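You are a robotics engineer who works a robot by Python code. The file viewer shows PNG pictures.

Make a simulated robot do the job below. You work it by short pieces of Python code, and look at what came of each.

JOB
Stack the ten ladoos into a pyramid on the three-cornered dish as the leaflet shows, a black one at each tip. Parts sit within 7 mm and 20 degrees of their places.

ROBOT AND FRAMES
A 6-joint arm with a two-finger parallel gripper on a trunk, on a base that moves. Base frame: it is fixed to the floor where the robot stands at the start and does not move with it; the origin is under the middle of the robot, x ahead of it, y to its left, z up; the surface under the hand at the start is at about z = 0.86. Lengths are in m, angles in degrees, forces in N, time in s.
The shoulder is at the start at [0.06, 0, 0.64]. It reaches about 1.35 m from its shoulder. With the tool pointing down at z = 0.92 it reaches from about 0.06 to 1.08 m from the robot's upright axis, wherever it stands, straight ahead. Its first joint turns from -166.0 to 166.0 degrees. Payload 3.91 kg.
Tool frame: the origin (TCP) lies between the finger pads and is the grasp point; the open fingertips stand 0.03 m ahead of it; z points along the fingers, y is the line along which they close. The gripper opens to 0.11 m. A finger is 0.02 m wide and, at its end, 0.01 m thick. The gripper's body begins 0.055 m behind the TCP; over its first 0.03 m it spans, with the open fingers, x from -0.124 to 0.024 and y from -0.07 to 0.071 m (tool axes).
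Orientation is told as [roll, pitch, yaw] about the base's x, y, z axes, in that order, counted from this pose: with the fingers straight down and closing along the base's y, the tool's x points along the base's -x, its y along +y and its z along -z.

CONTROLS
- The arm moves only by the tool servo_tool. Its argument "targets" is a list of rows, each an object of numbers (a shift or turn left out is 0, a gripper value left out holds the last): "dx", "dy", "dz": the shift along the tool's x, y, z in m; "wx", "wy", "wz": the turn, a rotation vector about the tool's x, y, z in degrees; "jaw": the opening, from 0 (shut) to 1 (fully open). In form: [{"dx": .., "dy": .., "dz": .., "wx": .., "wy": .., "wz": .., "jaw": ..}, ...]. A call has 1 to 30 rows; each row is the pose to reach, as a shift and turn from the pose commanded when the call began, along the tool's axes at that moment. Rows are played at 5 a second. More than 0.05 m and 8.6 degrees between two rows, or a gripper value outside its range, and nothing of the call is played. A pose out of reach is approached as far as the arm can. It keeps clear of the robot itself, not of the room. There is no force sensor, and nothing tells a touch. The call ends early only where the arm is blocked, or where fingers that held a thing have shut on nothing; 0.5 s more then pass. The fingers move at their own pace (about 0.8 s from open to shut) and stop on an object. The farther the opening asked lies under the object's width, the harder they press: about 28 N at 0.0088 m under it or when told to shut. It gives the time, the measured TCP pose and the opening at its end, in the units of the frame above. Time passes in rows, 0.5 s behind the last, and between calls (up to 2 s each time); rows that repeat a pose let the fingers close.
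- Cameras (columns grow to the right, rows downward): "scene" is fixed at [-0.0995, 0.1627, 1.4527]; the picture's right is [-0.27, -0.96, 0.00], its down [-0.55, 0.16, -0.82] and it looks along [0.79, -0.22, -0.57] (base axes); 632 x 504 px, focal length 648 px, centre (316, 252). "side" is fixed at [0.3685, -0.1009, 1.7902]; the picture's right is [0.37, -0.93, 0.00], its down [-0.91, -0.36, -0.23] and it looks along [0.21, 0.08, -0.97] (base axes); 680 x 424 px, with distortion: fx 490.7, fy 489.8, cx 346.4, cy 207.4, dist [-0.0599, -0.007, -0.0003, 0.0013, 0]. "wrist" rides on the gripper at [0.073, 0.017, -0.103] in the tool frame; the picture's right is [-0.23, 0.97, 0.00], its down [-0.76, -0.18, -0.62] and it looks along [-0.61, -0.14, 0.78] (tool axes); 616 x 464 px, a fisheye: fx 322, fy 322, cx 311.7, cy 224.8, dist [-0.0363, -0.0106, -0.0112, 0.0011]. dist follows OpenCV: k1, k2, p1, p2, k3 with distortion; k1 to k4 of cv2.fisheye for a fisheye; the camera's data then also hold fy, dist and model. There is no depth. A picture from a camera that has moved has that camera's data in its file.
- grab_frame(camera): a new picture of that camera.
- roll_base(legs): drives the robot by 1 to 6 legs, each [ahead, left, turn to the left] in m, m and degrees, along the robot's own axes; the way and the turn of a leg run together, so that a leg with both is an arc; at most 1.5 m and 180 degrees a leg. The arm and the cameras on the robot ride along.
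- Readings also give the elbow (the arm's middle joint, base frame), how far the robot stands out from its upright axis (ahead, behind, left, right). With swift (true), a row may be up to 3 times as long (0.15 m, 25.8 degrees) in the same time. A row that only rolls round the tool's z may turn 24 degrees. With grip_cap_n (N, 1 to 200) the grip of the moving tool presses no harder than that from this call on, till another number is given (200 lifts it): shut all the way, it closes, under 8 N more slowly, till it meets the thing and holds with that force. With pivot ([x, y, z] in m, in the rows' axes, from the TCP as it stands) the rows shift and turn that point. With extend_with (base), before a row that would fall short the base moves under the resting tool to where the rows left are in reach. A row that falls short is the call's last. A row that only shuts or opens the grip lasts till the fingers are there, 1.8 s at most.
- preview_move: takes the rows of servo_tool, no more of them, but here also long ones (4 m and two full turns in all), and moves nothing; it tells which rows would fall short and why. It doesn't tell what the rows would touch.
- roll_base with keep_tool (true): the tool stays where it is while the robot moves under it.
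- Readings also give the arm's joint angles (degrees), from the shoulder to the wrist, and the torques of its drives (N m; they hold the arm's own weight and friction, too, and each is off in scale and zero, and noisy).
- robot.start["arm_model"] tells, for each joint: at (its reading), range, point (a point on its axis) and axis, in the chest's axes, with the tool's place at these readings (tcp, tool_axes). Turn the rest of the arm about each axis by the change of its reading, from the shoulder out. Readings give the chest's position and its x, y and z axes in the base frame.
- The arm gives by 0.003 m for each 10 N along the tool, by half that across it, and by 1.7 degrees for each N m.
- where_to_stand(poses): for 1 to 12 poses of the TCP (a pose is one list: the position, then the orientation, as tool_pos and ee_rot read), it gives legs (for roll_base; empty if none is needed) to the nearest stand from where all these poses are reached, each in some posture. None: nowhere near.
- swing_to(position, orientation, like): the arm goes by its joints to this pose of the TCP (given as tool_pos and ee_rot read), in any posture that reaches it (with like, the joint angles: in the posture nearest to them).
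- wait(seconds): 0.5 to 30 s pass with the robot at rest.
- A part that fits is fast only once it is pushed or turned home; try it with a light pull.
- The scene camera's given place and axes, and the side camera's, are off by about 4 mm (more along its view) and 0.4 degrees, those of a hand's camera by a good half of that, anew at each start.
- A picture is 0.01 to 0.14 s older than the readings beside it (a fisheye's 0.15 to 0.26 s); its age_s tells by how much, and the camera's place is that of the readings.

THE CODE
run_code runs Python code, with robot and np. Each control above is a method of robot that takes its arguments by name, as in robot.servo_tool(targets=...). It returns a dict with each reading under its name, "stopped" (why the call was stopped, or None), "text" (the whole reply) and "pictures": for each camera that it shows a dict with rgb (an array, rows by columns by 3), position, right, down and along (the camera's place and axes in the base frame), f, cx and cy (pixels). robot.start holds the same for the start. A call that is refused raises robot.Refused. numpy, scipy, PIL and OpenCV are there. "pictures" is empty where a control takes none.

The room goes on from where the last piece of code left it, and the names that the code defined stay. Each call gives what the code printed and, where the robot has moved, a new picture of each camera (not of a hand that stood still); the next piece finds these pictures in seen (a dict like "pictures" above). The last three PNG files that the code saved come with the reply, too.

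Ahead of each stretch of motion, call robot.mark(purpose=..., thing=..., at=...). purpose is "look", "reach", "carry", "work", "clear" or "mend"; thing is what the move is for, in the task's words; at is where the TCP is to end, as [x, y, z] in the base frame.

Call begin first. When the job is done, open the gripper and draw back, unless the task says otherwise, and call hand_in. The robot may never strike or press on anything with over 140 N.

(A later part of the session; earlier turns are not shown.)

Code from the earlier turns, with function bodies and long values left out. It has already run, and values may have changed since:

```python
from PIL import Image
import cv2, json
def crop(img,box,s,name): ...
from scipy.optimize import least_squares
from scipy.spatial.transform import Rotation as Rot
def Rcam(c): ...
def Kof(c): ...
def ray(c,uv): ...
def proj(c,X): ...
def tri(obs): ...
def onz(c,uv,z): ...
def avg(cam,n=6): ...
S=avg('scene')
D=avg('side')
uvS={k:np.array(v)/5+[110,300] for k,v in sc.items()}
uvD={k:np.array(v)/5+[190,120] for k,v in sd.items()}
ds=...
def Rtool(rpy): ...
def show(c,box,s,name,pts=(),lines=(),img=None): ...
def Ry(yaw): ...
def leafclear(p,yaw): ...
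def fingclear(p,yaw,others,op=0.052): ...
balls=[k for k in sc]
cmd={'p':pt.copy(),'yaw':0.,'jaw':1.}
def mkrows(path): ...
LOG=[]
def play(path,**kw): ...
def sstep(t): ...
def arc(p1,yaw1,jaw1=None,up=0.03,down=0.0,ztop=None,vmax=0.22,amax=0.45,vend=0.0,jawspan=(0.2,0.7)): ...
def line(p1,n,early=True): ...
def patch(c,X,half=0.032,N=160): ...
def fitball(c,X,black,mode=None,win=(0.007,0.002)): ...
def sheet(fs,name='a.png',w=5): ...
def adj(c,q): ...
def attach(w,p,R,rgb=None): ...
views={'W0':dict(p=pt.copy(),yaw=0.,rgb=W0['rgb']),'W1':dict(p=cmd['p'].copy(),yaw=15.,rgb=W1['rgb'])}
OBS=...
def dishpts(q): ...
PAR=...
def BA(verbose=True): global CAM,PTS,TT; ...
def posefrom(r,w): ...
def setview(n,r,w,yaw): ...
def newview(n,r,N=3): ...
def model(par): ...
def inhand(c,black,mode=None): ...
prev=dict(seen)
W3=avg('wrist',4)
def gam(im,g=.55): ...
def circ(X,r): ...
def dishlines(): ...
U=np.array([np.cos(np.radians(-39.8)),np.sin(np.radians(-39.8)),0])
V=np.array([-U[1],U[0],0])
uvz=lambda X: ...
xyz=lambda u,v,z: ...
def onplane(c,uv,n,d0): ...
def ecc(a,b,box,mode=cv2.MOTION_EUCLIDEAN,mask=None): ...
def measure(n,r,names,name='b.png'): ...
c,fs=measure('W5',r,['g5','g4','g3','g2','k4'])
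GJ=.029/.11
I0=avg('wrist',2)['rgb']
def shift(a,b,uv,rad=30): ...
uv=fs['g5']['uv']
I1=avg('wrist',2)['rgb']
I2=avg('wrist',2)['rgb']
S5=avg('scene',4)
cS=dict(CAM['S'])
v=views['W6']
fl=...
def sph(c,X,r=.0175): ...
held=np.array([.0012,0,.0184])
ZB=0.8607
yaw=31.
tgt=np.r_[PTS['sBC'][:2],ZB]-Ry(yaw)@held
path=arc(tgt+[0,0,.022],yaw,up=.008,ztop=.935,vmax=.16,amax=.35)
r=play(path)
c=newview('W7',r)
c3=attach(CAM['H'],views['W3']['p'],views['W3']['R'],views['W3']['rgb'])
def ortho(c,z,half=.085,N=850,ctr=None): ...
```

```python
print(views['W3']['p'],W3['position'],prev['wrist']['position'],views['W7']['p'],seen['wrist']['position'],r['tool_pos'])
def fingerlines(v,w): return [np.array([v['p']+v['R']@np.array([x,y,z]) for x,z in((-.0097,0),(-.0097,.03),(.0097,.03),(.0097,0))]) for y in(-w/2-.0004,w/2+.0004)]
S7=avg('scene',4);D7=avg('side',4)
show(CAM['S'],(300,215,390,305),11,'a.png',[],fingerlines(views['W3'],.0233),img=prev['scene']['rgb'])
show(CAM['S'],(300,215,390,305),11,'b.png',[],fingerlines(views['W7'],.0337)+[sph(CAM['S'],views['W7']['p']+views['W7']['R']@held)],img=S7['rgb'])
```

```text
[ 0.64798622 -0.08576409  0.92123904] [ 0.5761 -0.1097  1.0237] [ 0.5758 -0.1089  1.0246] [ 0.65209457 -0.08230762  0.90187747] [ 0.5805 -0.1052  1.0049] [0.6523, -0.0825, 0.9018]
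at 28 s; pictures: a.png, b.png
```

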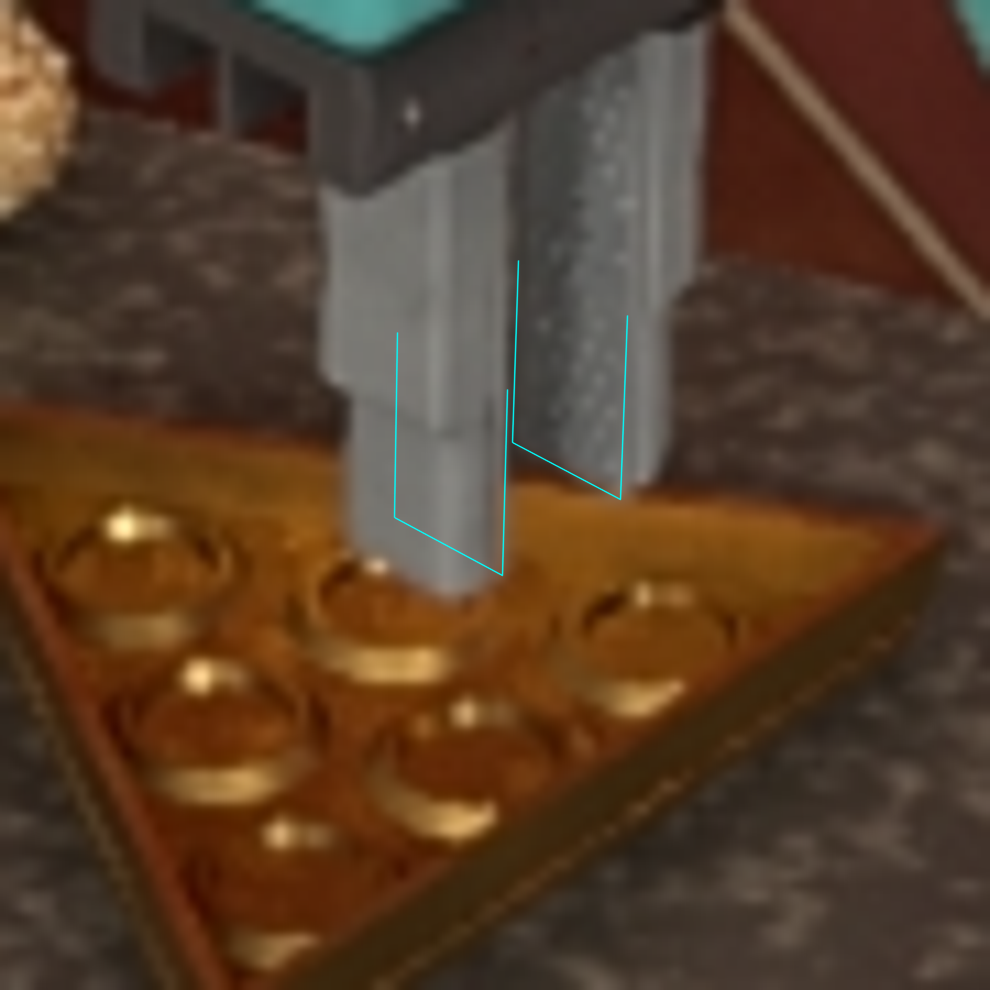

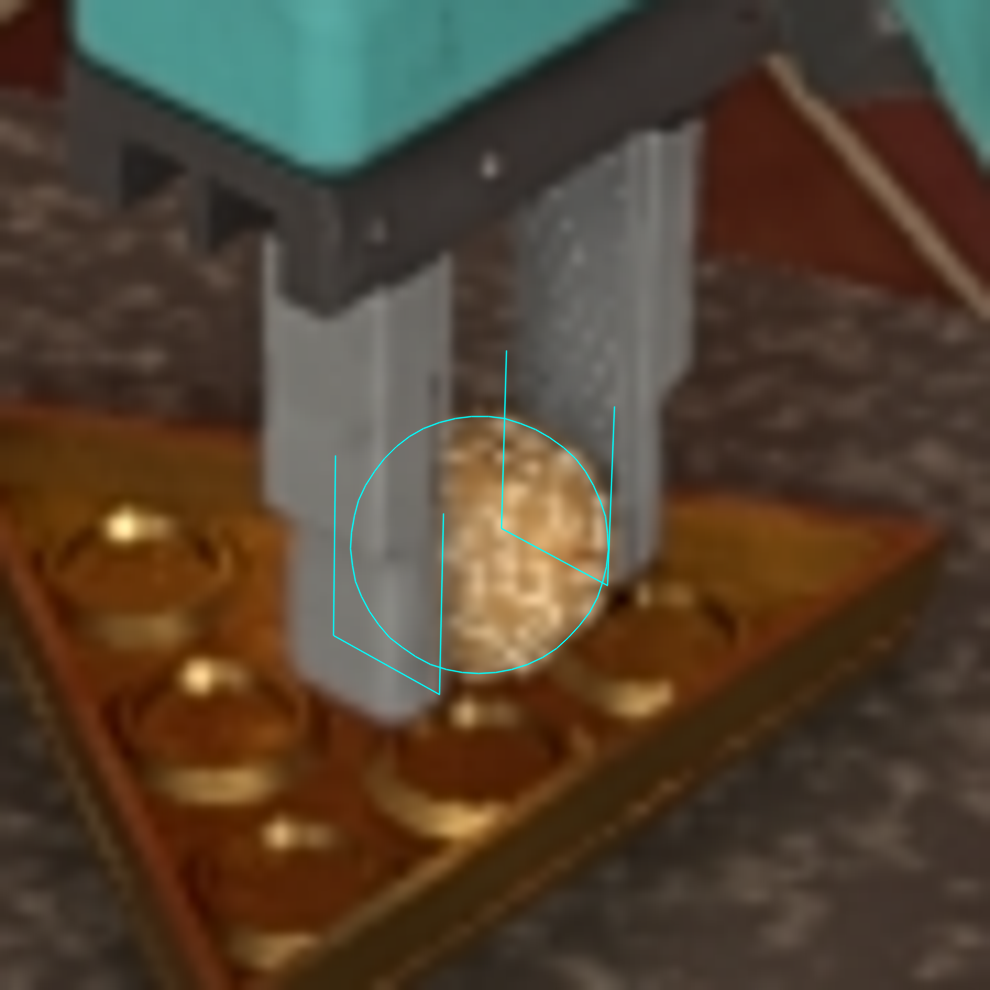

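```python
def grayf(im): g=cv2.cvtColor(im,cv2.COLOR_RGB2GRAY).astype(np.float32);return g
for zt in(.84,):
    o3=ortho(c3,zt,.16,640);o7=ortho(c,zt,.16,640);cD=dict(CAM['D']);cD['rgb']=D['rgb'];oD=ortho(cD,zt,.16,640)
    Image.fromarray(gam(np.hstack([o3,o7,oD]),.7)).save('a.png')
    for nm,a_,b_ in(('3->7',o3,o7),('D->3',oD,o3),('D->7',oD,o7)):
        box=(150,440,520,560)
        cc,Wm=ecc(cv2.GaussianBlur(a_,(0,0),2),cv2.GaussianBlur(b_,(0,0),2),box,cv2.MOTION_AFFINE);q=np.array([170,0]);print(nm,round(cc,3),Wm.round(4).tolist(),(Wm[:,:2]@q+Wm[:,2]-q)*.5)
print(c3['position'],c['position'])
print(LOG[-1],r['text'])
```

```text
3->7 0.988 [[0.9754999876022339, 0.011300000362098217, 5.736400127410889], [0.020400000736117363, 0.9174000024795532, -5.369800090789795]] [ 0.78616935 -0.9484838 ]
Traceback (most recent call last):
  File "code24", line 8, in <module>
    cc,Wm=ecc(cv2.GaussianBlur(a_,(0,0),2),cv2.GaussianBlur(b_,(0,0),2),box,cv2.MOTION_AFFINE);q=np.array([170,0]);print(nm,round(cc,3),Wm.round(4).tolist(),(Wm[:,:2]@q+Wm[:,2]-q)*.5)
          ~~~^^^^^^^^^^^^^^^^^^^^^^^^^^^^^^^^^^^^^^^^^^^^^^^^^^^^^^^^^^^^^^^^^^^^^^^^^^^^^^^^^
  File "code18", line 5, in ecc
    cc,Wm=cv2.findTransformECC(A,B,np.eye(2,3,dtype=np.float32),mode,(3,200,1e-6),None if mask is None else mask[box[1]:box[3],box[0]:box[2]].copy(),1);return cc,Wm
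          ~~~~~~~~~~~~~~~~~~~~^^^^^^^^^^^^^^^^^^^^^^^^^^^^^^^^^^^^^^^^^^^^^^^^^^^^^^^^^^^^^^^^^^^^^^^^^^^^^^^^^^^^^^^^^^^^^^^^^^^^^^^^^^^^^^^^^^^^^^^^^
cv2.error: OpenCV(4.12.0) /io/opencv/modules/video/src/ecc.cpp:589: error: (-7:Iterations do not converge) The algorithm stopped before its convergence. The correlation is going to be minimized. Images may be uncorrelated or non-overlapped in function 'findTransformECC'
at 28 s; pictures: a.png
```

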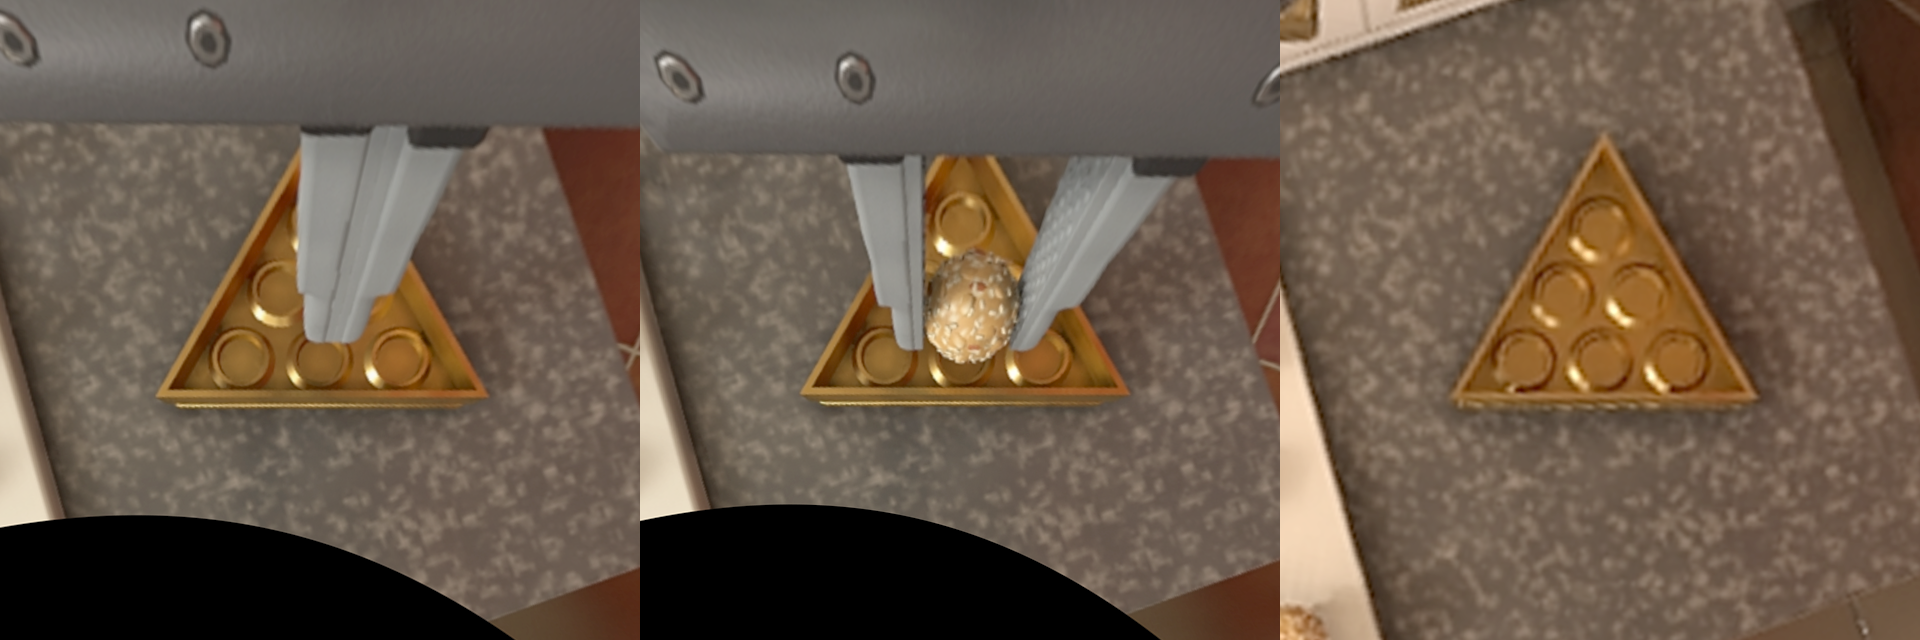

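```python
def orthoxy(c,z,x0,x1,y0,y1,res=.001,img=None):
    xs=np.arange(x0,x1,res);ys=np.arange(y0,y1,res);X=np.stack(np.broadcast_arrays(xs[None,:],ys[:,None],z),-1)
    uv=proj(c,X.reshape(-1,3)).reshape(len(ys),len(xs),2)-.5
    return cv2.remap(c['rgb'] if img is None else img,uv[...,0].astype(np.float32),uv[...,1].astype(np.float32),cv2.INTER_CUBIC if img is None else cv2.INTER_LINEAR)
BOX=(.15,.9,-.32,.3)
def bp(im,s=1.3): g=np.log(grayf(im)+10);return cv2.GaussianBlur(g,(0,0),s)-cv2.GaussianBlur(g,(0,0),7)
def texok(im):
    f=im.astype(float);return (f.mean(2)>25)&(f.mean(2)<150)&((f[...,0]-f[...,2])/(f[...,0]+1)<.5)
def matches(cref,c,zt,h=13,sr=7,step=12,thr=.8):
    oa=orthoxy(cref,zt,*BOX);ob=orthoxy(c,zt,*BOX);A=bp(oa);B=bp(ob);ok=texok(oa);out=[]
    for i in range(h+sr+5,A.shape[0]-h-sr-5,step):
        for j in range(h+sr+5,A.shape[1]-h-sr-5,step):
            X=np.array([BOX[0]+j*.001,BOX[2]+i*.001,zt])
            if X@U>.68 or X@V<.228 or not ok[i-h-4:i+h+5,j-h-4:j+h+5].all():continue
            m=cv2.matchTemplate(B[i-h-sr:i+h+sr+1,j-h-sr:j+h+sr+1],A[i-h:i+h+1,j-h:j+h+1],cv2.TM_CCOEFF_NORMED);a,b=np.unravel_index(m.argmax(),m.shape)
            if m.max()<thr or min(a,b)==0 or max(a,b)==2*sr:continue
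            sub=lambda l,c_,r_:.5*(l-r_)/(l-2*c_+r_)
            d=np.array([b-sr+sub(*m[a,b-1:b+2]),a-sr+sub(*m[a-1:a+2,b]),0])*.001
            out.append((X,proj(c,X+d)))
    return np.array([o[0] for o in out]),np.array([o[1] for o in out])
cD=dict(CAM['D']);cD['rgb']=D['rgb'];cS=dict(CAM['S']);cS['rgb']=S['rgb']
Xs,uvs=matches(cD,cS,.84);Xt=np.array([tri([(cD,proj(cD,X)),(cS,u_)])[0] for X,u_ in zip(Xs,uvs)])
pl=np.linalg.lstsq(np.c_[Xt[:,:2]-[.6,-.05],np.ones(len(Xt))],Xt[:,2],rcond=None)[0];print(len(Xt),'table plane',pl,np.std(Xt[:,2]))
ZT=pl[2]
def locate(n,verbose=True):
    v=views[n];c=attach(CAM['H'],v['p'],v['R'],v['rgb']);Xs,uvs=matches(cD,c,ZT)
    mk=lambda q:(v['p']+q[:3]/1000,Rot.from_rotvec(np.radians(q[3:])).as_matrix()@v['R'])
    s=least_squares(lambda q:np.r_[(proj(attach(CAM['H'],*mk(q)),Xs)-uvs).ravel()/.5,q[:3]/5,q[3:]/.3],np.zeros(6),loss='cauchy')
    if verbose:print(n,len(Xs),'corr',s.x.round(2),'+-',np.sqrt(np.diag(np.linalg.inv(s.jac.T@s.jac))).round(2),'med px',np.median(np.abs(s.fun))*.5)
    return mk(s.x)
for n in views:
    try:locate(n)
    except Exception as e:print(n,'fail')
```

```text
294 table plane [-0.00239786 -0.00104286  0.83813927] 0.00027911260562866894
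W0 176 corr [-0.1   1.06  1.3  -0.14 -0.08  0.05] +- [0.43 0.37 0.74 0.08 0.1  0.04] med px 0.03735242701228003
W1 78 corr [-0.04 -0.04 -0.59  0.04 -0.06  0.01] +- [0.27 0.22 0.17 0.06 0.11 0.03] med px 0.07910562806229393
W2 22 corr [-0.24 -0.11 -0.13  0.03  0.05  0.07] +- [0.96 0.65 1.5  0.27 0.28 0.15] med px 0.12459462465196225
W3 134 corr [ 0.4  -0.21  0.25  0.13  0.04  0.01] +- [0.13 0.11 0.07 0.05 0.08 0.02] med px 0.0701082998913023
W4 41 corr [ 0.08 -1.06 -0.03 -0.01 -0.14  0.08] +- [0.62 0.32 0.8  0.09 0.21 0.07] med px 0.05351874071408247
W5 72 corr [ 0.22 -0.3   0.9  -0.03  0.02  0.11] +- [0.16 0.23 0.18 0.04 0.1  0.04] med px 0.0661175133369909
W6 76 corr [ 0.38 -0.89 -0.07  0.03  0.03  0.05] +- [0.18 0.23 0.17 0.04 0.11 0.04] med px 0.07814644683929828
W7 105 corr [-2.13 -0.1   3.37  0.07  0.    0.  ] +- [0.12 0.11 0.07 0.05 0.1  0.02] med px 0.08602482963692637
at 28 s; pictures: none, as the robot has not moved
```

```python
Lc={n:attach(CAM['H'],*locate(n,False),views[n]['rgb']) for n in('W0','W3','W7')}
for k,w3,w7 in[('B',(1342,115),(1434,125)),('C',(54,400),(33,437)),('sB',(1027,297),(1083,325)),('sC',(418,429),(415,467))]:
    ob=[(cS,uvS[k]),(cD,uvD[k]),(Lc['W3'],np.array(w3)/5+[170,70]),(Lc['W7'],np.array(w7)/5+[160,70])]
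    print(k,tri(ob)[0].round(4),PTS[k].round(4))
for z in(.841,.842,.843,.844,.846,.847,.848):
    a,b=[onz(Lc['W3'],np.array(p)/5+[170,70],z) for p in((420,420),(1020,291))];a2,b2=[onz(Lc['W3'],np.array(p)/5+[170,70],z) for p in((417,436),(1033,302))]
    print(z,'floor',np.linalg.norm(a-b).round(4),((a+b)/2).round(4),'ring top',np.linalg.norm(a2-b2).round(4),((a2+b2)/2).round(4))
print(PTS['sBC'])
ZB=.8605
tgt=np.r_[PTS['sBC'][:2],ZB]-Ry(31)@held-np.array([-.0003,.0008,.0005])
r=play(line(tgt,4))
c=newview('W8',r);p8,R8=locate('W8');print(shift(I2,c['rgb'],uv));print('ball - seat',((p8+R8@held-PTS['sBC'])*1000).round(1),r['joint torques'])
show(attach(CAM['H'],p8,R8,c['rgb']),(140,70,480,290),4,'a.png',[PTS[k] for k in ds],dishlines())
```

```text
B [ 0.5935 -0.0303  0.8569] [ 0.5936 -0.0305  0.8572]
C [ 0.6724 -0.1603  0.8562] [ 0.672  -0.1599  0.8572]
sB [ 0.6316 -0.0512  0.845 ] [ 0.6317 -0.0514  0.8449]
sC [ 0.6709 -0.1165  0.8458] [ 0.671  -0.1164  0.8449]
0.841 floor 0.0764 [ 0.6523 -0.0838  0.841 ] ring top 0.0789 [ 0.6538 -0.0827  0.841 ]
0.842 floor 0.076 [ 0.6519 -0.084   0.842 ] ring top 0.0784 [ 0.6534 -0.0828  0.842 ]
0.843 floor 0.0755 [ 0.6515 -0.0841  0.843 ] ring top 0.078 [ 0.653 -0.083  0.843]
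0.844 floor 0.0751 [ 0.651  -0.0842  0.844 ] ring top 0.0776 [ 0.6526 -0.0831  0.844 ]
0.846 floor 0.0743 [ 0.6502 -0.0845  0.846 ] ring top 0.0767 [ 0.6517 -0.0834  0.846 ]
0.847 floor 0.0739 [ 0.6498 -0.0847  0.847 ] ring top 0.0763 [ 0.6513 -0.0836  0.847 ]
0.848 floor 0.0734 [ 0.6494 -0.0848  0.848 ] ring top 0.0758 [ 0.6509 -0.0837  0.848 ]
[ 0.65136603 -0.08393528  0.8449321 ]
t 29.1 rows 4 stopped None cmd [ 0.6527 -0.0841  0.8784] 31.0 read-cmd mm [-0.3  0.   4.8] [-0.1, -0.1, 30.8] w 0.0337
W8 pose - cmd [-0.4  0.   4.4] [-0.01 -0.18 -0.14]
W8 89 corr [ 0.14 -0.17  0.06  0.06  0.09  0.01] +- [0.09 0.09 0.06 0.05 0.1  0.02] med px 0.06526052096468504
(0.972, array([0.28, 0.08]), array([1.0098, 0.9946], dtype=float32))
ball - seat [ 0.  -0.9 19.5] [-3.26, -19.05, 0.53, -15.21, 0.1, -0.23, 0.27]
at 29 s; pictures: scene, wrist, side, a.png
```

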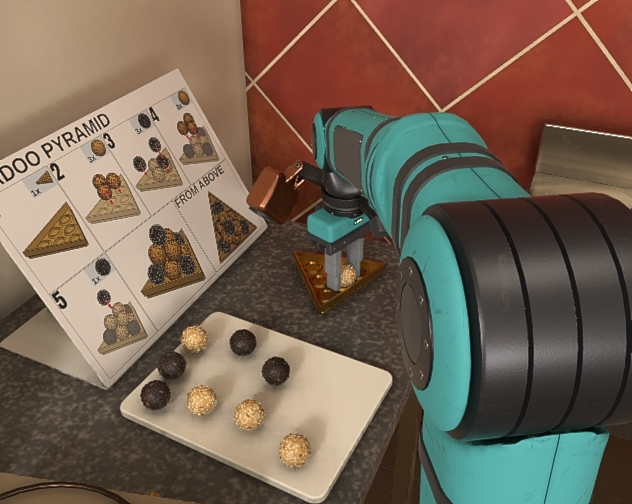

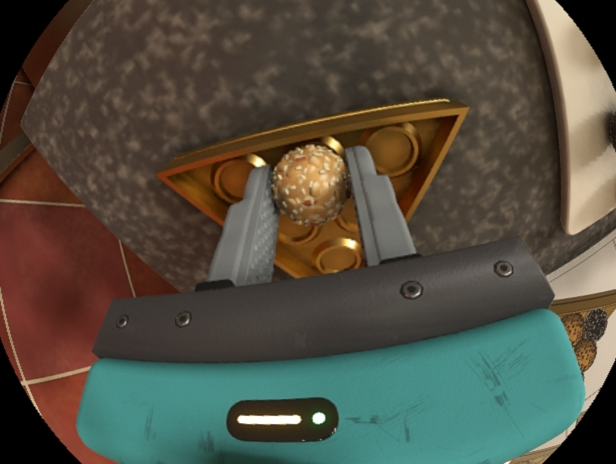

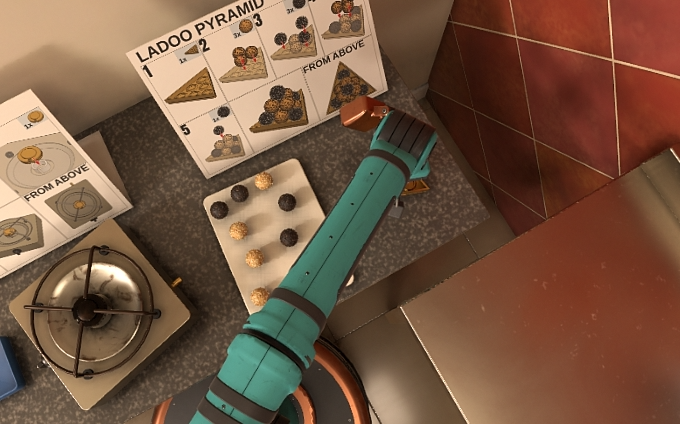

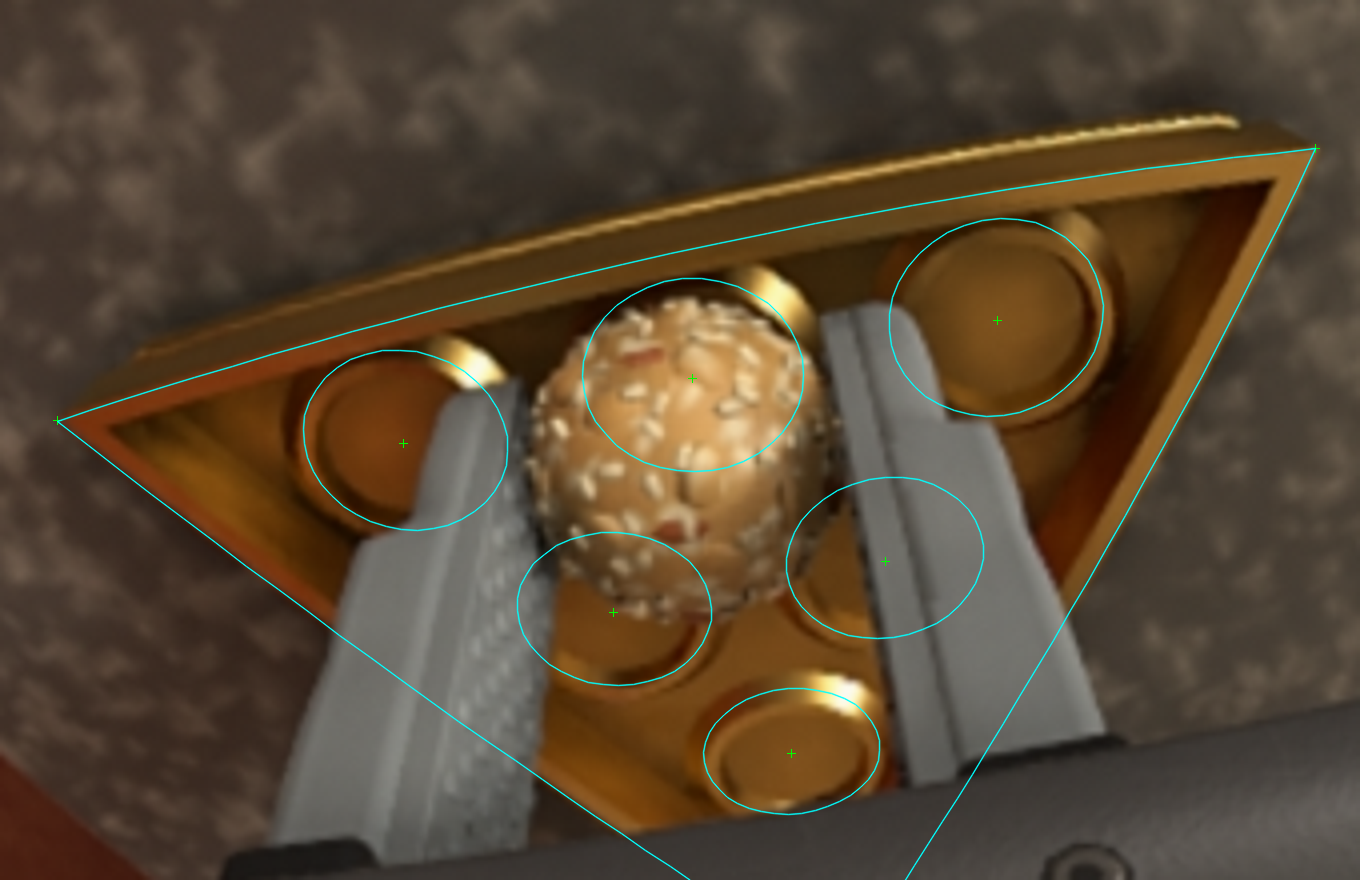

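```python
ZB=.8640
def release_and(p1,yaw1,ease=0.,open_=.044,jaw1=.052,up=.028,down=.03,ztop=.96,thing='golden ladoo',prevthing='golden ladoo'):
    path=[]
    if ease: path.append((cmd['p']+[0,0,ease],cmd['yaw'],cmd['jaw']))
    p=cmd['p']+[0,0,ease];path.append((p,cmd['yaw'],open_/.11))
    robot.mark(purpose='clear',thing=prevthing,at=p.tolist());play(path)
    robot.mark(purpose='reach',thing=thing,at=list(map(float,p1)))
    return play(arc(p1,yaw1,jaw1/.11,up=up,down=down,ztop=ztop))
g=PTS['g4']+[-.0005,-.0005,.019]
r=release_and(g,0.,ease=.0036)
c,fs=measure('W9',r,['g4','g3'])
def dishview(name='a.png',exp=()):
    s_=avg('scene',3);d_=avg('side',3);cs=dict(CAM['S']);cs['rgb']=s_['rgb'];cd=dict(CAM['D']);cd['rgb']=d_['rgb']
    show(cs,(280,205,400,325),7,'t1.png',[],[sph(cs,X) for X in exp]);show(cd,(330,110,450,230),7,'t2.png',[],[sph(cd,X) for X in exp])
    im=np.hstack([np.array(Image.open('t1.png')),np.array(Image.open('t2.png'))]);import os;os.remove('t1.png');os.remove('t2.png');Image.fromarray(im).save(name);return cs,cd
seat=lambda k:np.r_[PTS[k][:2],ZB]
_=dishview(exp=[seat('sBC')])
```

```text
t 30.0 rows 2 stopped None cmd [ 0.6527 -0.0841  0.882 ] 31.0 read-cmd mm [-1.3  1.3 -0.4] [0.0, 0.0, 30.8] w 0.0436
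t 33.8 rows 17 stopped None cmd [0.3538 0.0653 0.8868] 0.0 read-cmd mm [1.7 0.2 0.7] [-0.1, -0.2, 0.0] w 0.0516
W9 pose - cmd [ 1.3  0.7 -0.1] [-0.07 -0.16  0.05]
g4 d mm [-0.1 -0.5  0. ] in tool [ 0.9 -0.7 18.9] r 17.04
g3 d mm [-2.2  0.7  0. ] in tool [-59.3  39.2  19.1] r 17.53
at 34 s; pictures: scene, wrist, side, b.png, a.png
```

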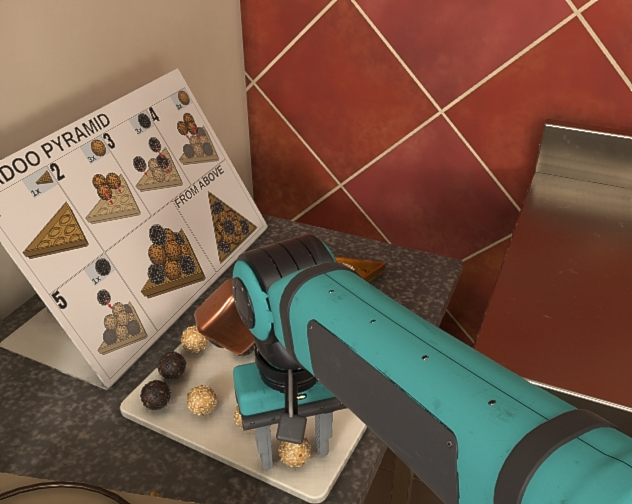

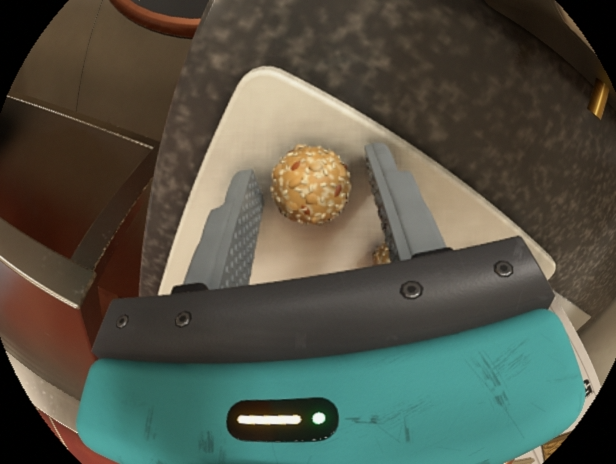

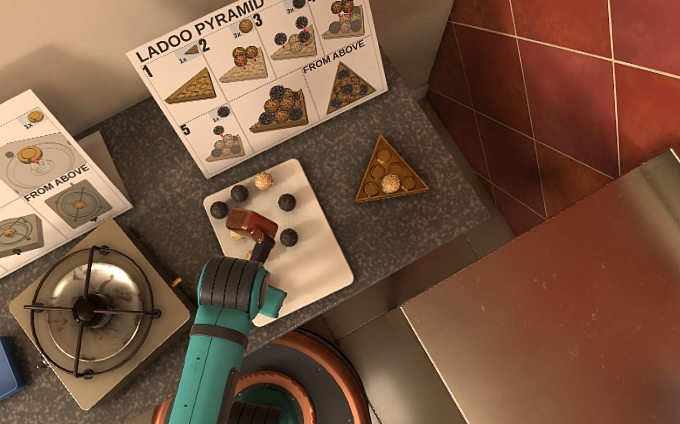

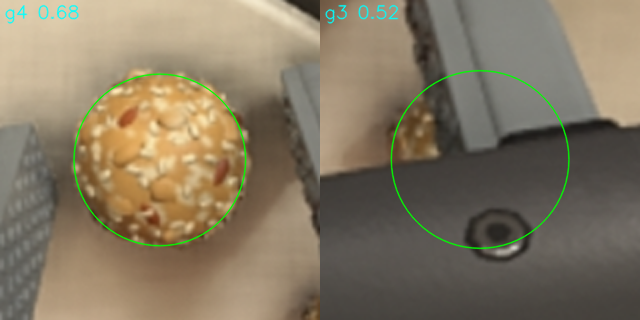

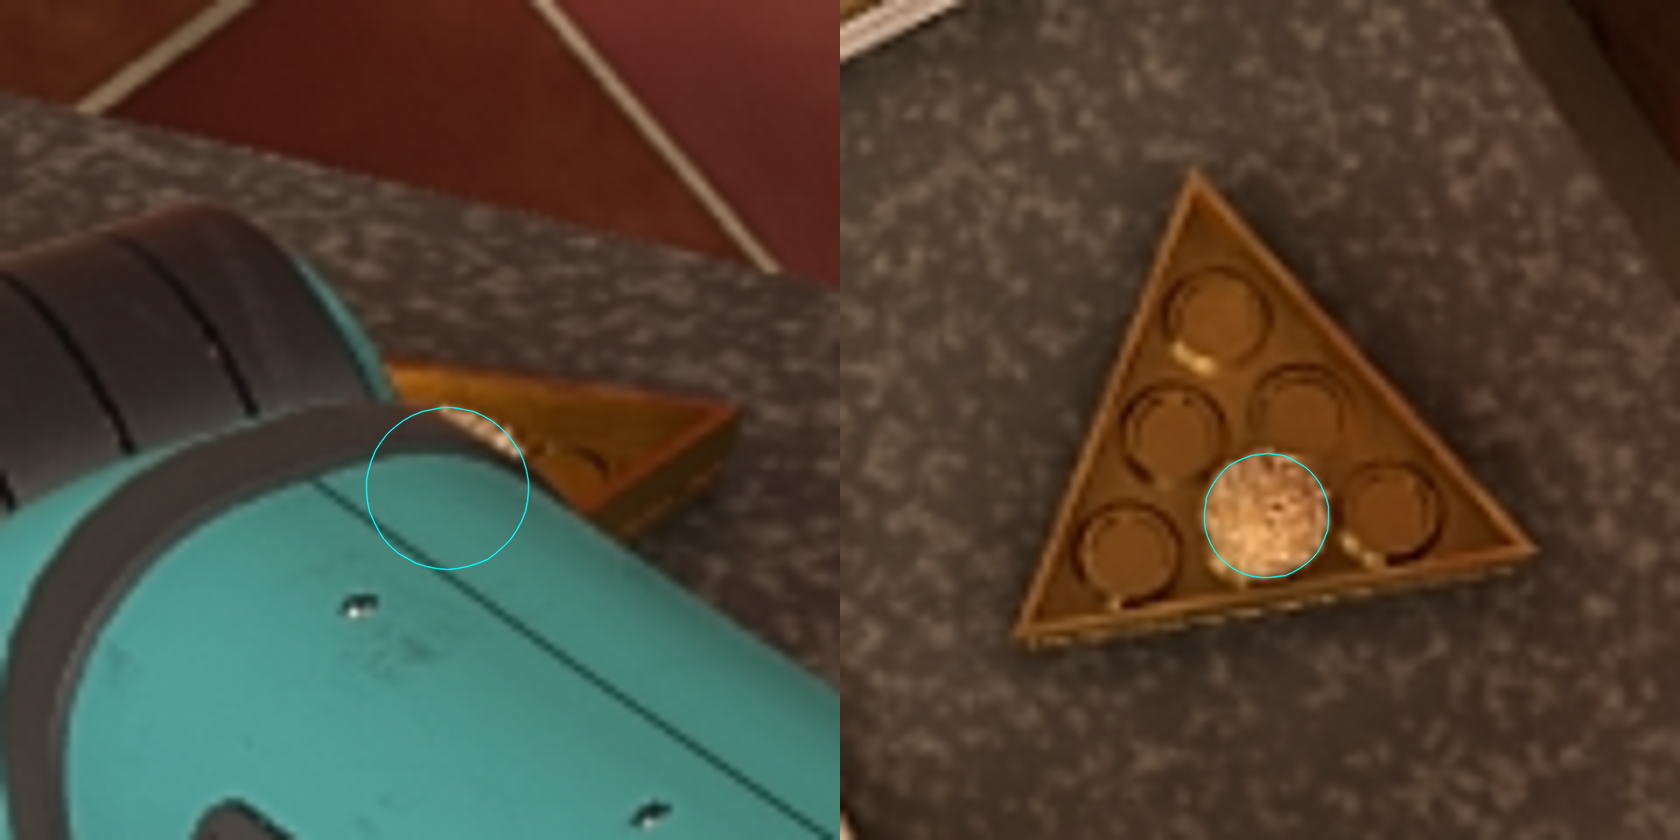

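```python
ZB=.8637
world={k:PTS[k].copy() for k in balls if k not in('g5','g6')};world['sBC']=seat('sBC')
def boxd(q,lo,hi): return np.linalg.norm(np.maximum(np.maximum(np.array(lo)-q,q-np.array(hi)),0))
def pathclear(path,held=None,skip=()):
    full=[(cmd['p'],cmd['yaw'],cmd['jaw'])]+list(path);mf=(1,);mb=(1,);ml=1
    for a,b in zip(full,full[1:]):
        for t in(.25,.5,.75,1):
            p=a[0]+(b[0]-a[0])*t;yaw=a[1]+(b[1]-a[1])*t;w=max(b[2]*.11,.0337);R=Ry(yaw);ml=min(ml,leafclear(p,yaw))
            for k,o in world.items():
                if k in skip:continue
                q=R.T@(o-p);q[1]=abs(q[1])
                mf=min(mf,(round(min(boxd(q,[-.01,w/2,-.06],[.01,w/2+.0105,.03]),boxd(q,[-.01,w/2,-.06],[.01,w/2+.017,.005]))-.0175,4),k))
                if held is not None: mb=min(mb,(round(np.linalg.norm(p+R@held-o)-.035,4),k))
    print('clear: fingers',mf,'ball',mb,'leaflet',round(ml,3));return mf[0],mb[0],ml
def heldfrom(n,k,f):
    v=views[n];c=attach(CAM['H'],v['p'],v['R']);h=v['R'].T@(onz(c,f['uv'],PTS[k][2])-v['p']);h[1]=0;return h
DOFF=np.array([-.0005,.0006,.0003])
def carry(k,held,X,yaw,thing,up=.015,down=.03,ztop=.955,minball=.001):
    global Ig
    play([(cmd['p'],cmd['yaw'],GJ)]);world.pop(k);assert .032<LOG[-1][4]<.036
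    Ig=avg('wrist',2)['rgb']
    tgt=X-Ry(yaw)@held-DOFF
    path=arc(tgt,yaw,up=up,down=down,ztop=ztop,vmax=.17,amax=.35)
    a,b,l=pathclear(path,held);assert a>.001 and b>minball and l>.012
    robot.mark(purpose='carry',thing=thing,at=tgt.tolist())
    return play(path)
def checkplace(n,r,held,X,uv):
    c=newview(n,r);print('slip',shift(Ig,c['rgb'],uv),'torques',r['joint torques'][1],r['joint torques'][3])
    v=views[n];print('ball - goal (readings)',((v['p']+v['R']@held-X)*1000).round(1))
    p,R=locate(n);print('ball - goal (picture)',((p+R@held-X)*1000).round(1))
    show(attach(CAM['H'],p,R,c['rgb']),(140,40,480,290),4,'a.png',[],dishlines()[:3])
held=heldfrom('W9','g4',fs['g4']);uv=fs['g4']['uv']
r=carry('g4',held,seat('sAC'),-29.,'golden ladoo')
checkplace('W10',r,held,seat('sAC'),uv)
```

```text
t 34.4 rows 1 stopped None cmd [0.3538 0.0653 0.8868] 0.0 read-cmd mm [1.1 0.4 0.7] [-0.1, -0.2, 0.0] w 0.0337
clear: fingers (np.float64(0.007), 'sBC') ball (np.float64(0.0035), 'sBC') leaflet 0.09
t 38.9 rows 20 stopped None cmd [ 0.6907 -0.0842  0.8823] -29.0 read-cmd mm [-0.6 -0.2  2. ] [0.1, 0.1, -28.8] w 0.0337
W10 pose - cmd [-0.5 -0.2  1.3] [0.11 0.08 0.2 ]
slip (0.899, array([-0.38,  0.19]), array([1.0027, 1.0009], dtype=float32)) torques -30.06 -19.87
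ball - goal (readings) [ 0.  -0.8  1. ]
W10 130 corr [ 0.61  0.6   0.76 -0.    0.05 -0.  ] +- [0.09 0.08 0.05 0.04 0.06 0.02] med px 0.0911120547204547
ball - goal (picture) [ 0.6 -0.2  1.8]
at 39 s; pictures: scene, wrist, side, a.png
```

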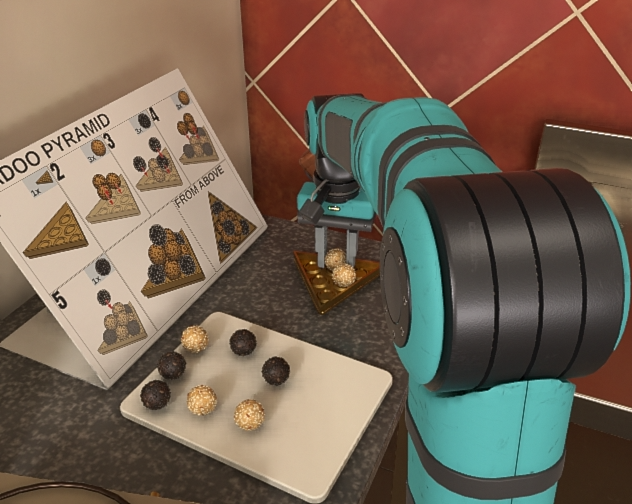

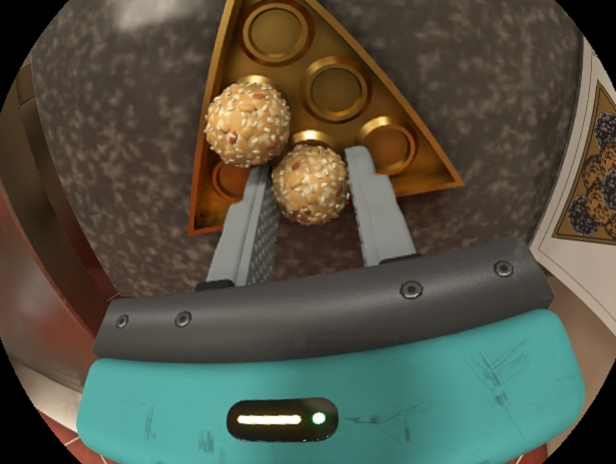

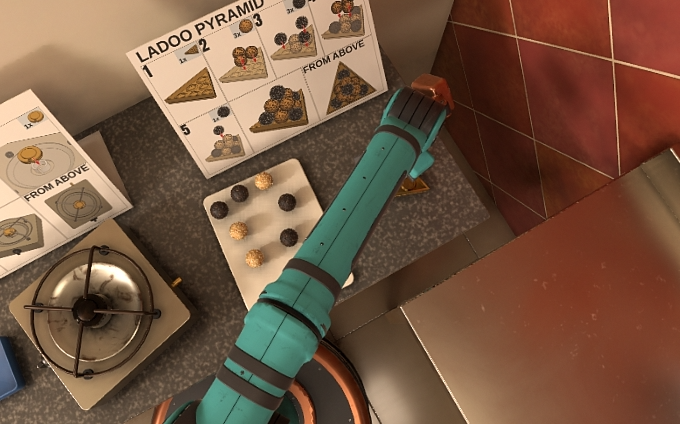

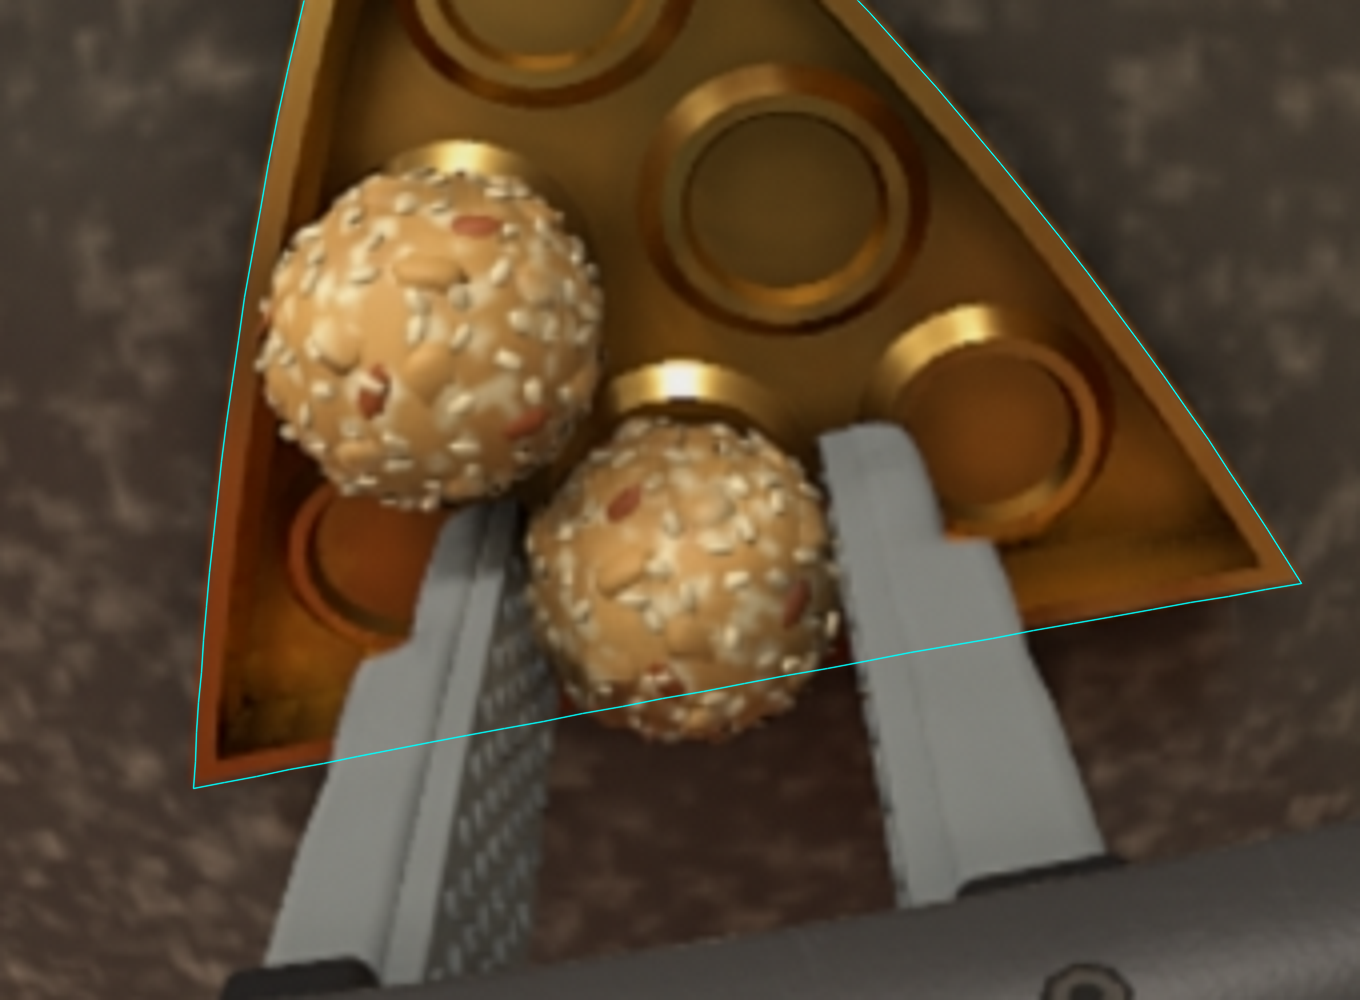

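```python
c10=attach(CAM['H'],*locate('W10',False),views['W10']['rgb']);f=fitball(c10,seat('sBC'),False,mode='grad',win=(.003,.002))
d=ray(c10,f['uv']);t=np.linalg.lstsq(d[:2,None],PTS['sBC'][:2]-c10['position'][:2],rcond=None)[0];print('sBC via wrist',c10['position']+t*d,'r',np.sin(f['ang'])*np.linalg.norm(seat('sBC')-c10['position']))
cs=dict(CAM['S']);cs['rgb']=avg('scene',3)['rgb'];f=fitball(cs,seat('sBC'),False,mode='grad',win=(.003,.003));d=ray(cs,f['uv']);t=np.linalg.lstsq(d[:2,None],PTS['sBC'][:2]-cs['position'][:2],rcond=None)[0];print('via scene',cs['position']+t*d)
def release_and(name,X,k,yaw1,dz=.019,open_=.043,jaw1=.050,up=.028,down=.03,ztop=.96,off=(-.001,-.0005,0),prevthing='golden ladoo'):
    world[name]=X;p1=PTS[k]+off+np.array([0,0,dz])
    j=cmd['jaw'];cmd['jaw']=open_/.11;path=arc(p1,yaw1,jaw1/.11,up=up,down=down,ztop=ztop);a,b,l=pathclear(path);cmd['jaw']=j;assert a>.002 and l>.012
    robot.mark(purpose='clear',thing=prevthing,at=cmd['p'].tolist());play([(cmd['p'],cmd['yaw'],open_/.11)])
    robot.mark(purpose='reach',thing='black ladoo' if k[0]=='k' else 'golden ladoo',at=p1.tolist())
    return play(path)
r=release_and('sAC',seat('sAC'),'g3',-70.)
c,fs=measure('W11',r,['g3'])
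_=dishview(exp=[seat('sBC'),seat('sAC')])
```

```text
sBC via wrist [ 0.65158046 -0.08386508  0.86279283] r 0.01748440018887416
via scene [ 0.6512614  -0.08425028  0.86259012]
clear: fingers (np.float64(0.0037), 'sAC') ball (1,) leaflet 0.091
t 39.5 rows 1 stopped None cmd [ 0.6907 -0.0842  0.8823] -29.0 read-cmd mm [-0.5 -0.6 -0.1] [0.2, -0.2, -28.8] w 0.0424
t 43.3 rows 17 stopped None cmd [0.4156 0.104  0.8868] -70.0 read-cmd mm [1.  0.4 1.5] [0.0, 0.0, -70.1] w 0.0495
W11 pose - cmd [1.  0.  0.7] [-0.02 -0.03 -0.01]
g3 d mm [0.6 1.4 0. ] in tool [ 1.5  1.2 19.7] r 16.96
at 43 s; pictures: scene, wrist, side, b.png, a.png
```

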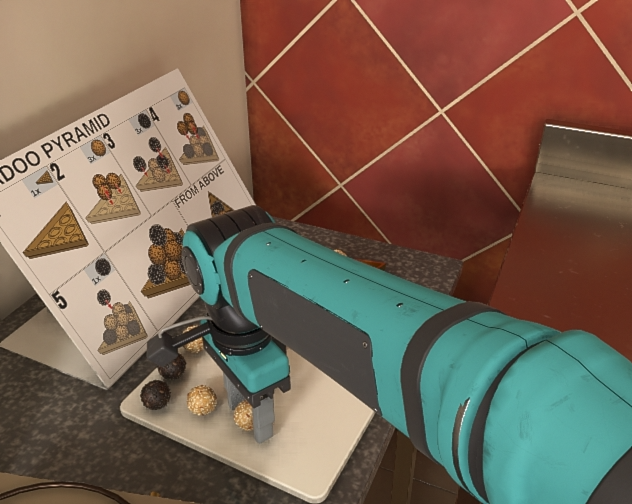

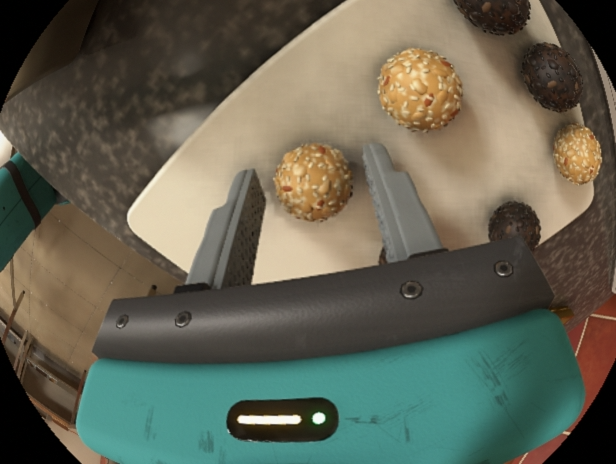

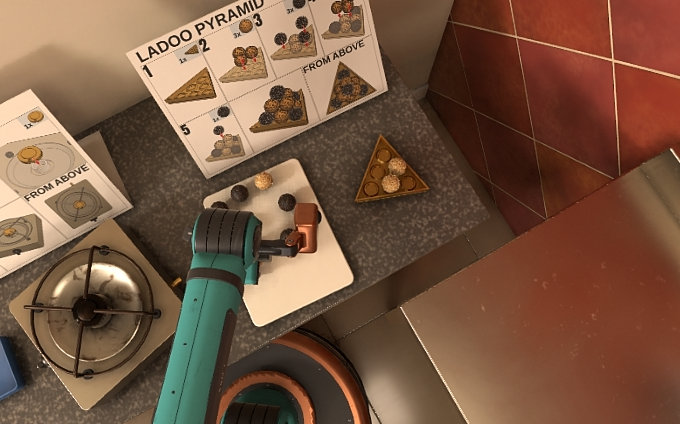

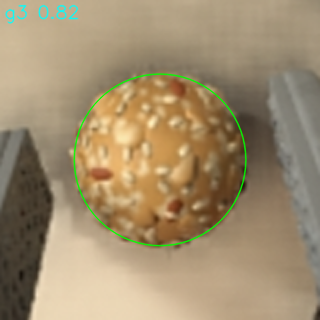

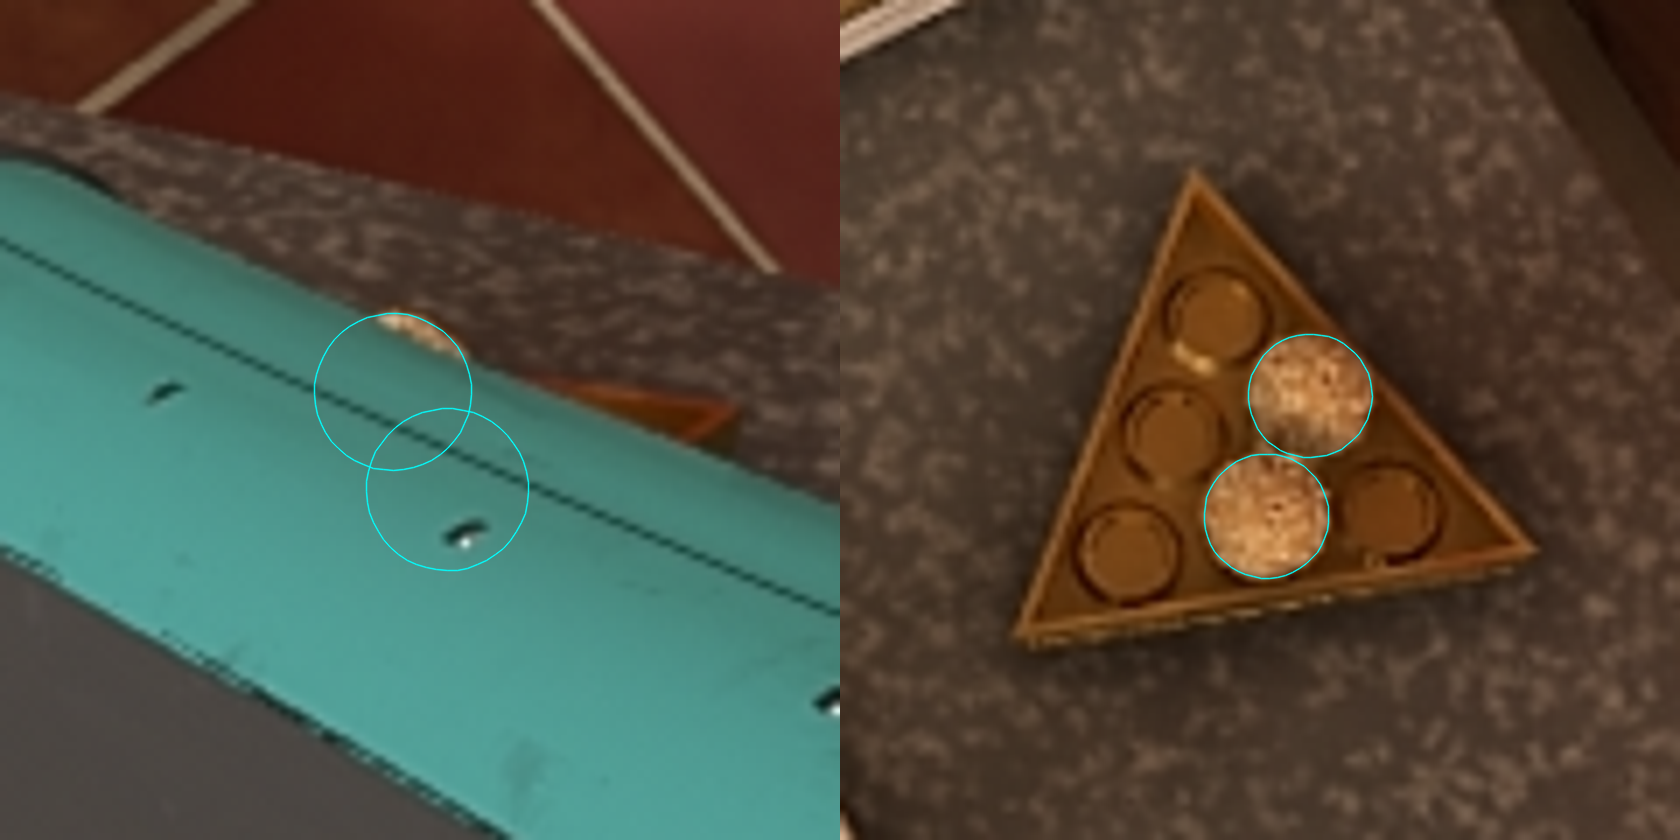

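```python
ZB=.8628
for k in('sBC','sAC'):world[k]=seat(k)
def grip(k,n):
    global Ig,uv,held
    r=play([(cmd['p'],cmd['yaw'],GJ)]);assert .032<r['width']<.036
    c=newview(n,r);Ig=c['rgb'];f=fitball(c,PTS[k],k[0]=='k',win=(.004,.002));uv=f['uv'];held=heldfrom(n,k,f);sheet({k:f},'b.png');print('held',(held*1000).round(1))
    assert abs(held[0])<.003 and held[2]<.0225
    world.pop(k)
def carry(X,yaw,thing,up=.015,down=.03,ztop=.955,minball=.001):
    tgt=X-Ry(yaw)@held-DOFF
    path=arc(tgt,yaw,up=up,down=down,ztop=ztop,vmax=.17,amax=.35)
    a,b,l=pathclear(path,held);assert a>.001 and b>minball and l>.012
    robot.mark(purpose='carry',thing=thing,at=tgt.tolist())
    return play(path)
DOFF=np.array([-.0004,.0002,.0003])
grip('g3','W12')
r=carry(seat('sAB'),-89.,'golden ladoo',up=.025)
checkplace('W13',r,held,seat('sAB'),uv)
```

```text
t 43.9 rows 1 stopped None cmd [0.4156 0.104  0.8868] -70.0 read-cmd mm [0.7 0.7 1.5] [0.0, 0.0, -70.1] w 0.0337
W12 pose - cmd [0.7 0.3 0.7] [-0.02 -0.01 -0.01]
held [ 0.2  0.  19.7]
clear: fingers (np.float64(0.0049), 'sAC') ball (np.float64(0.0026), 'sAC') leaflet 0.096
t 47.9 rows 18 stopped None cmd [ 0.6701 -0.0511  0.8822] -89.0 read-cmd mm [-0.3  1.1  0.4] [0.1, 0.1, -89.0] w 0.0337
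W13 pose - cmd [-0.   0.8  0.5] [ 0.11 -0.11  0.04]
slip (0.978, array([-0.01,  0.03]), array([1.0005, 0.9982], dtype=float32)) torques -25.44 -19.07
ball - goal (readings) [0.4 0.6 0.2]
W13 91 corr [ 1.58  0.85  0.87 -0.11 -0.1   0.15] +- [0.1  0.09 0.06 0.1  0.05 0.02] med px 0.08264676121942927
ball - goal (picture) [2.  1.4 1. ]
at 48 s; pictures: scene, wrist, side, b.png, a.png
```

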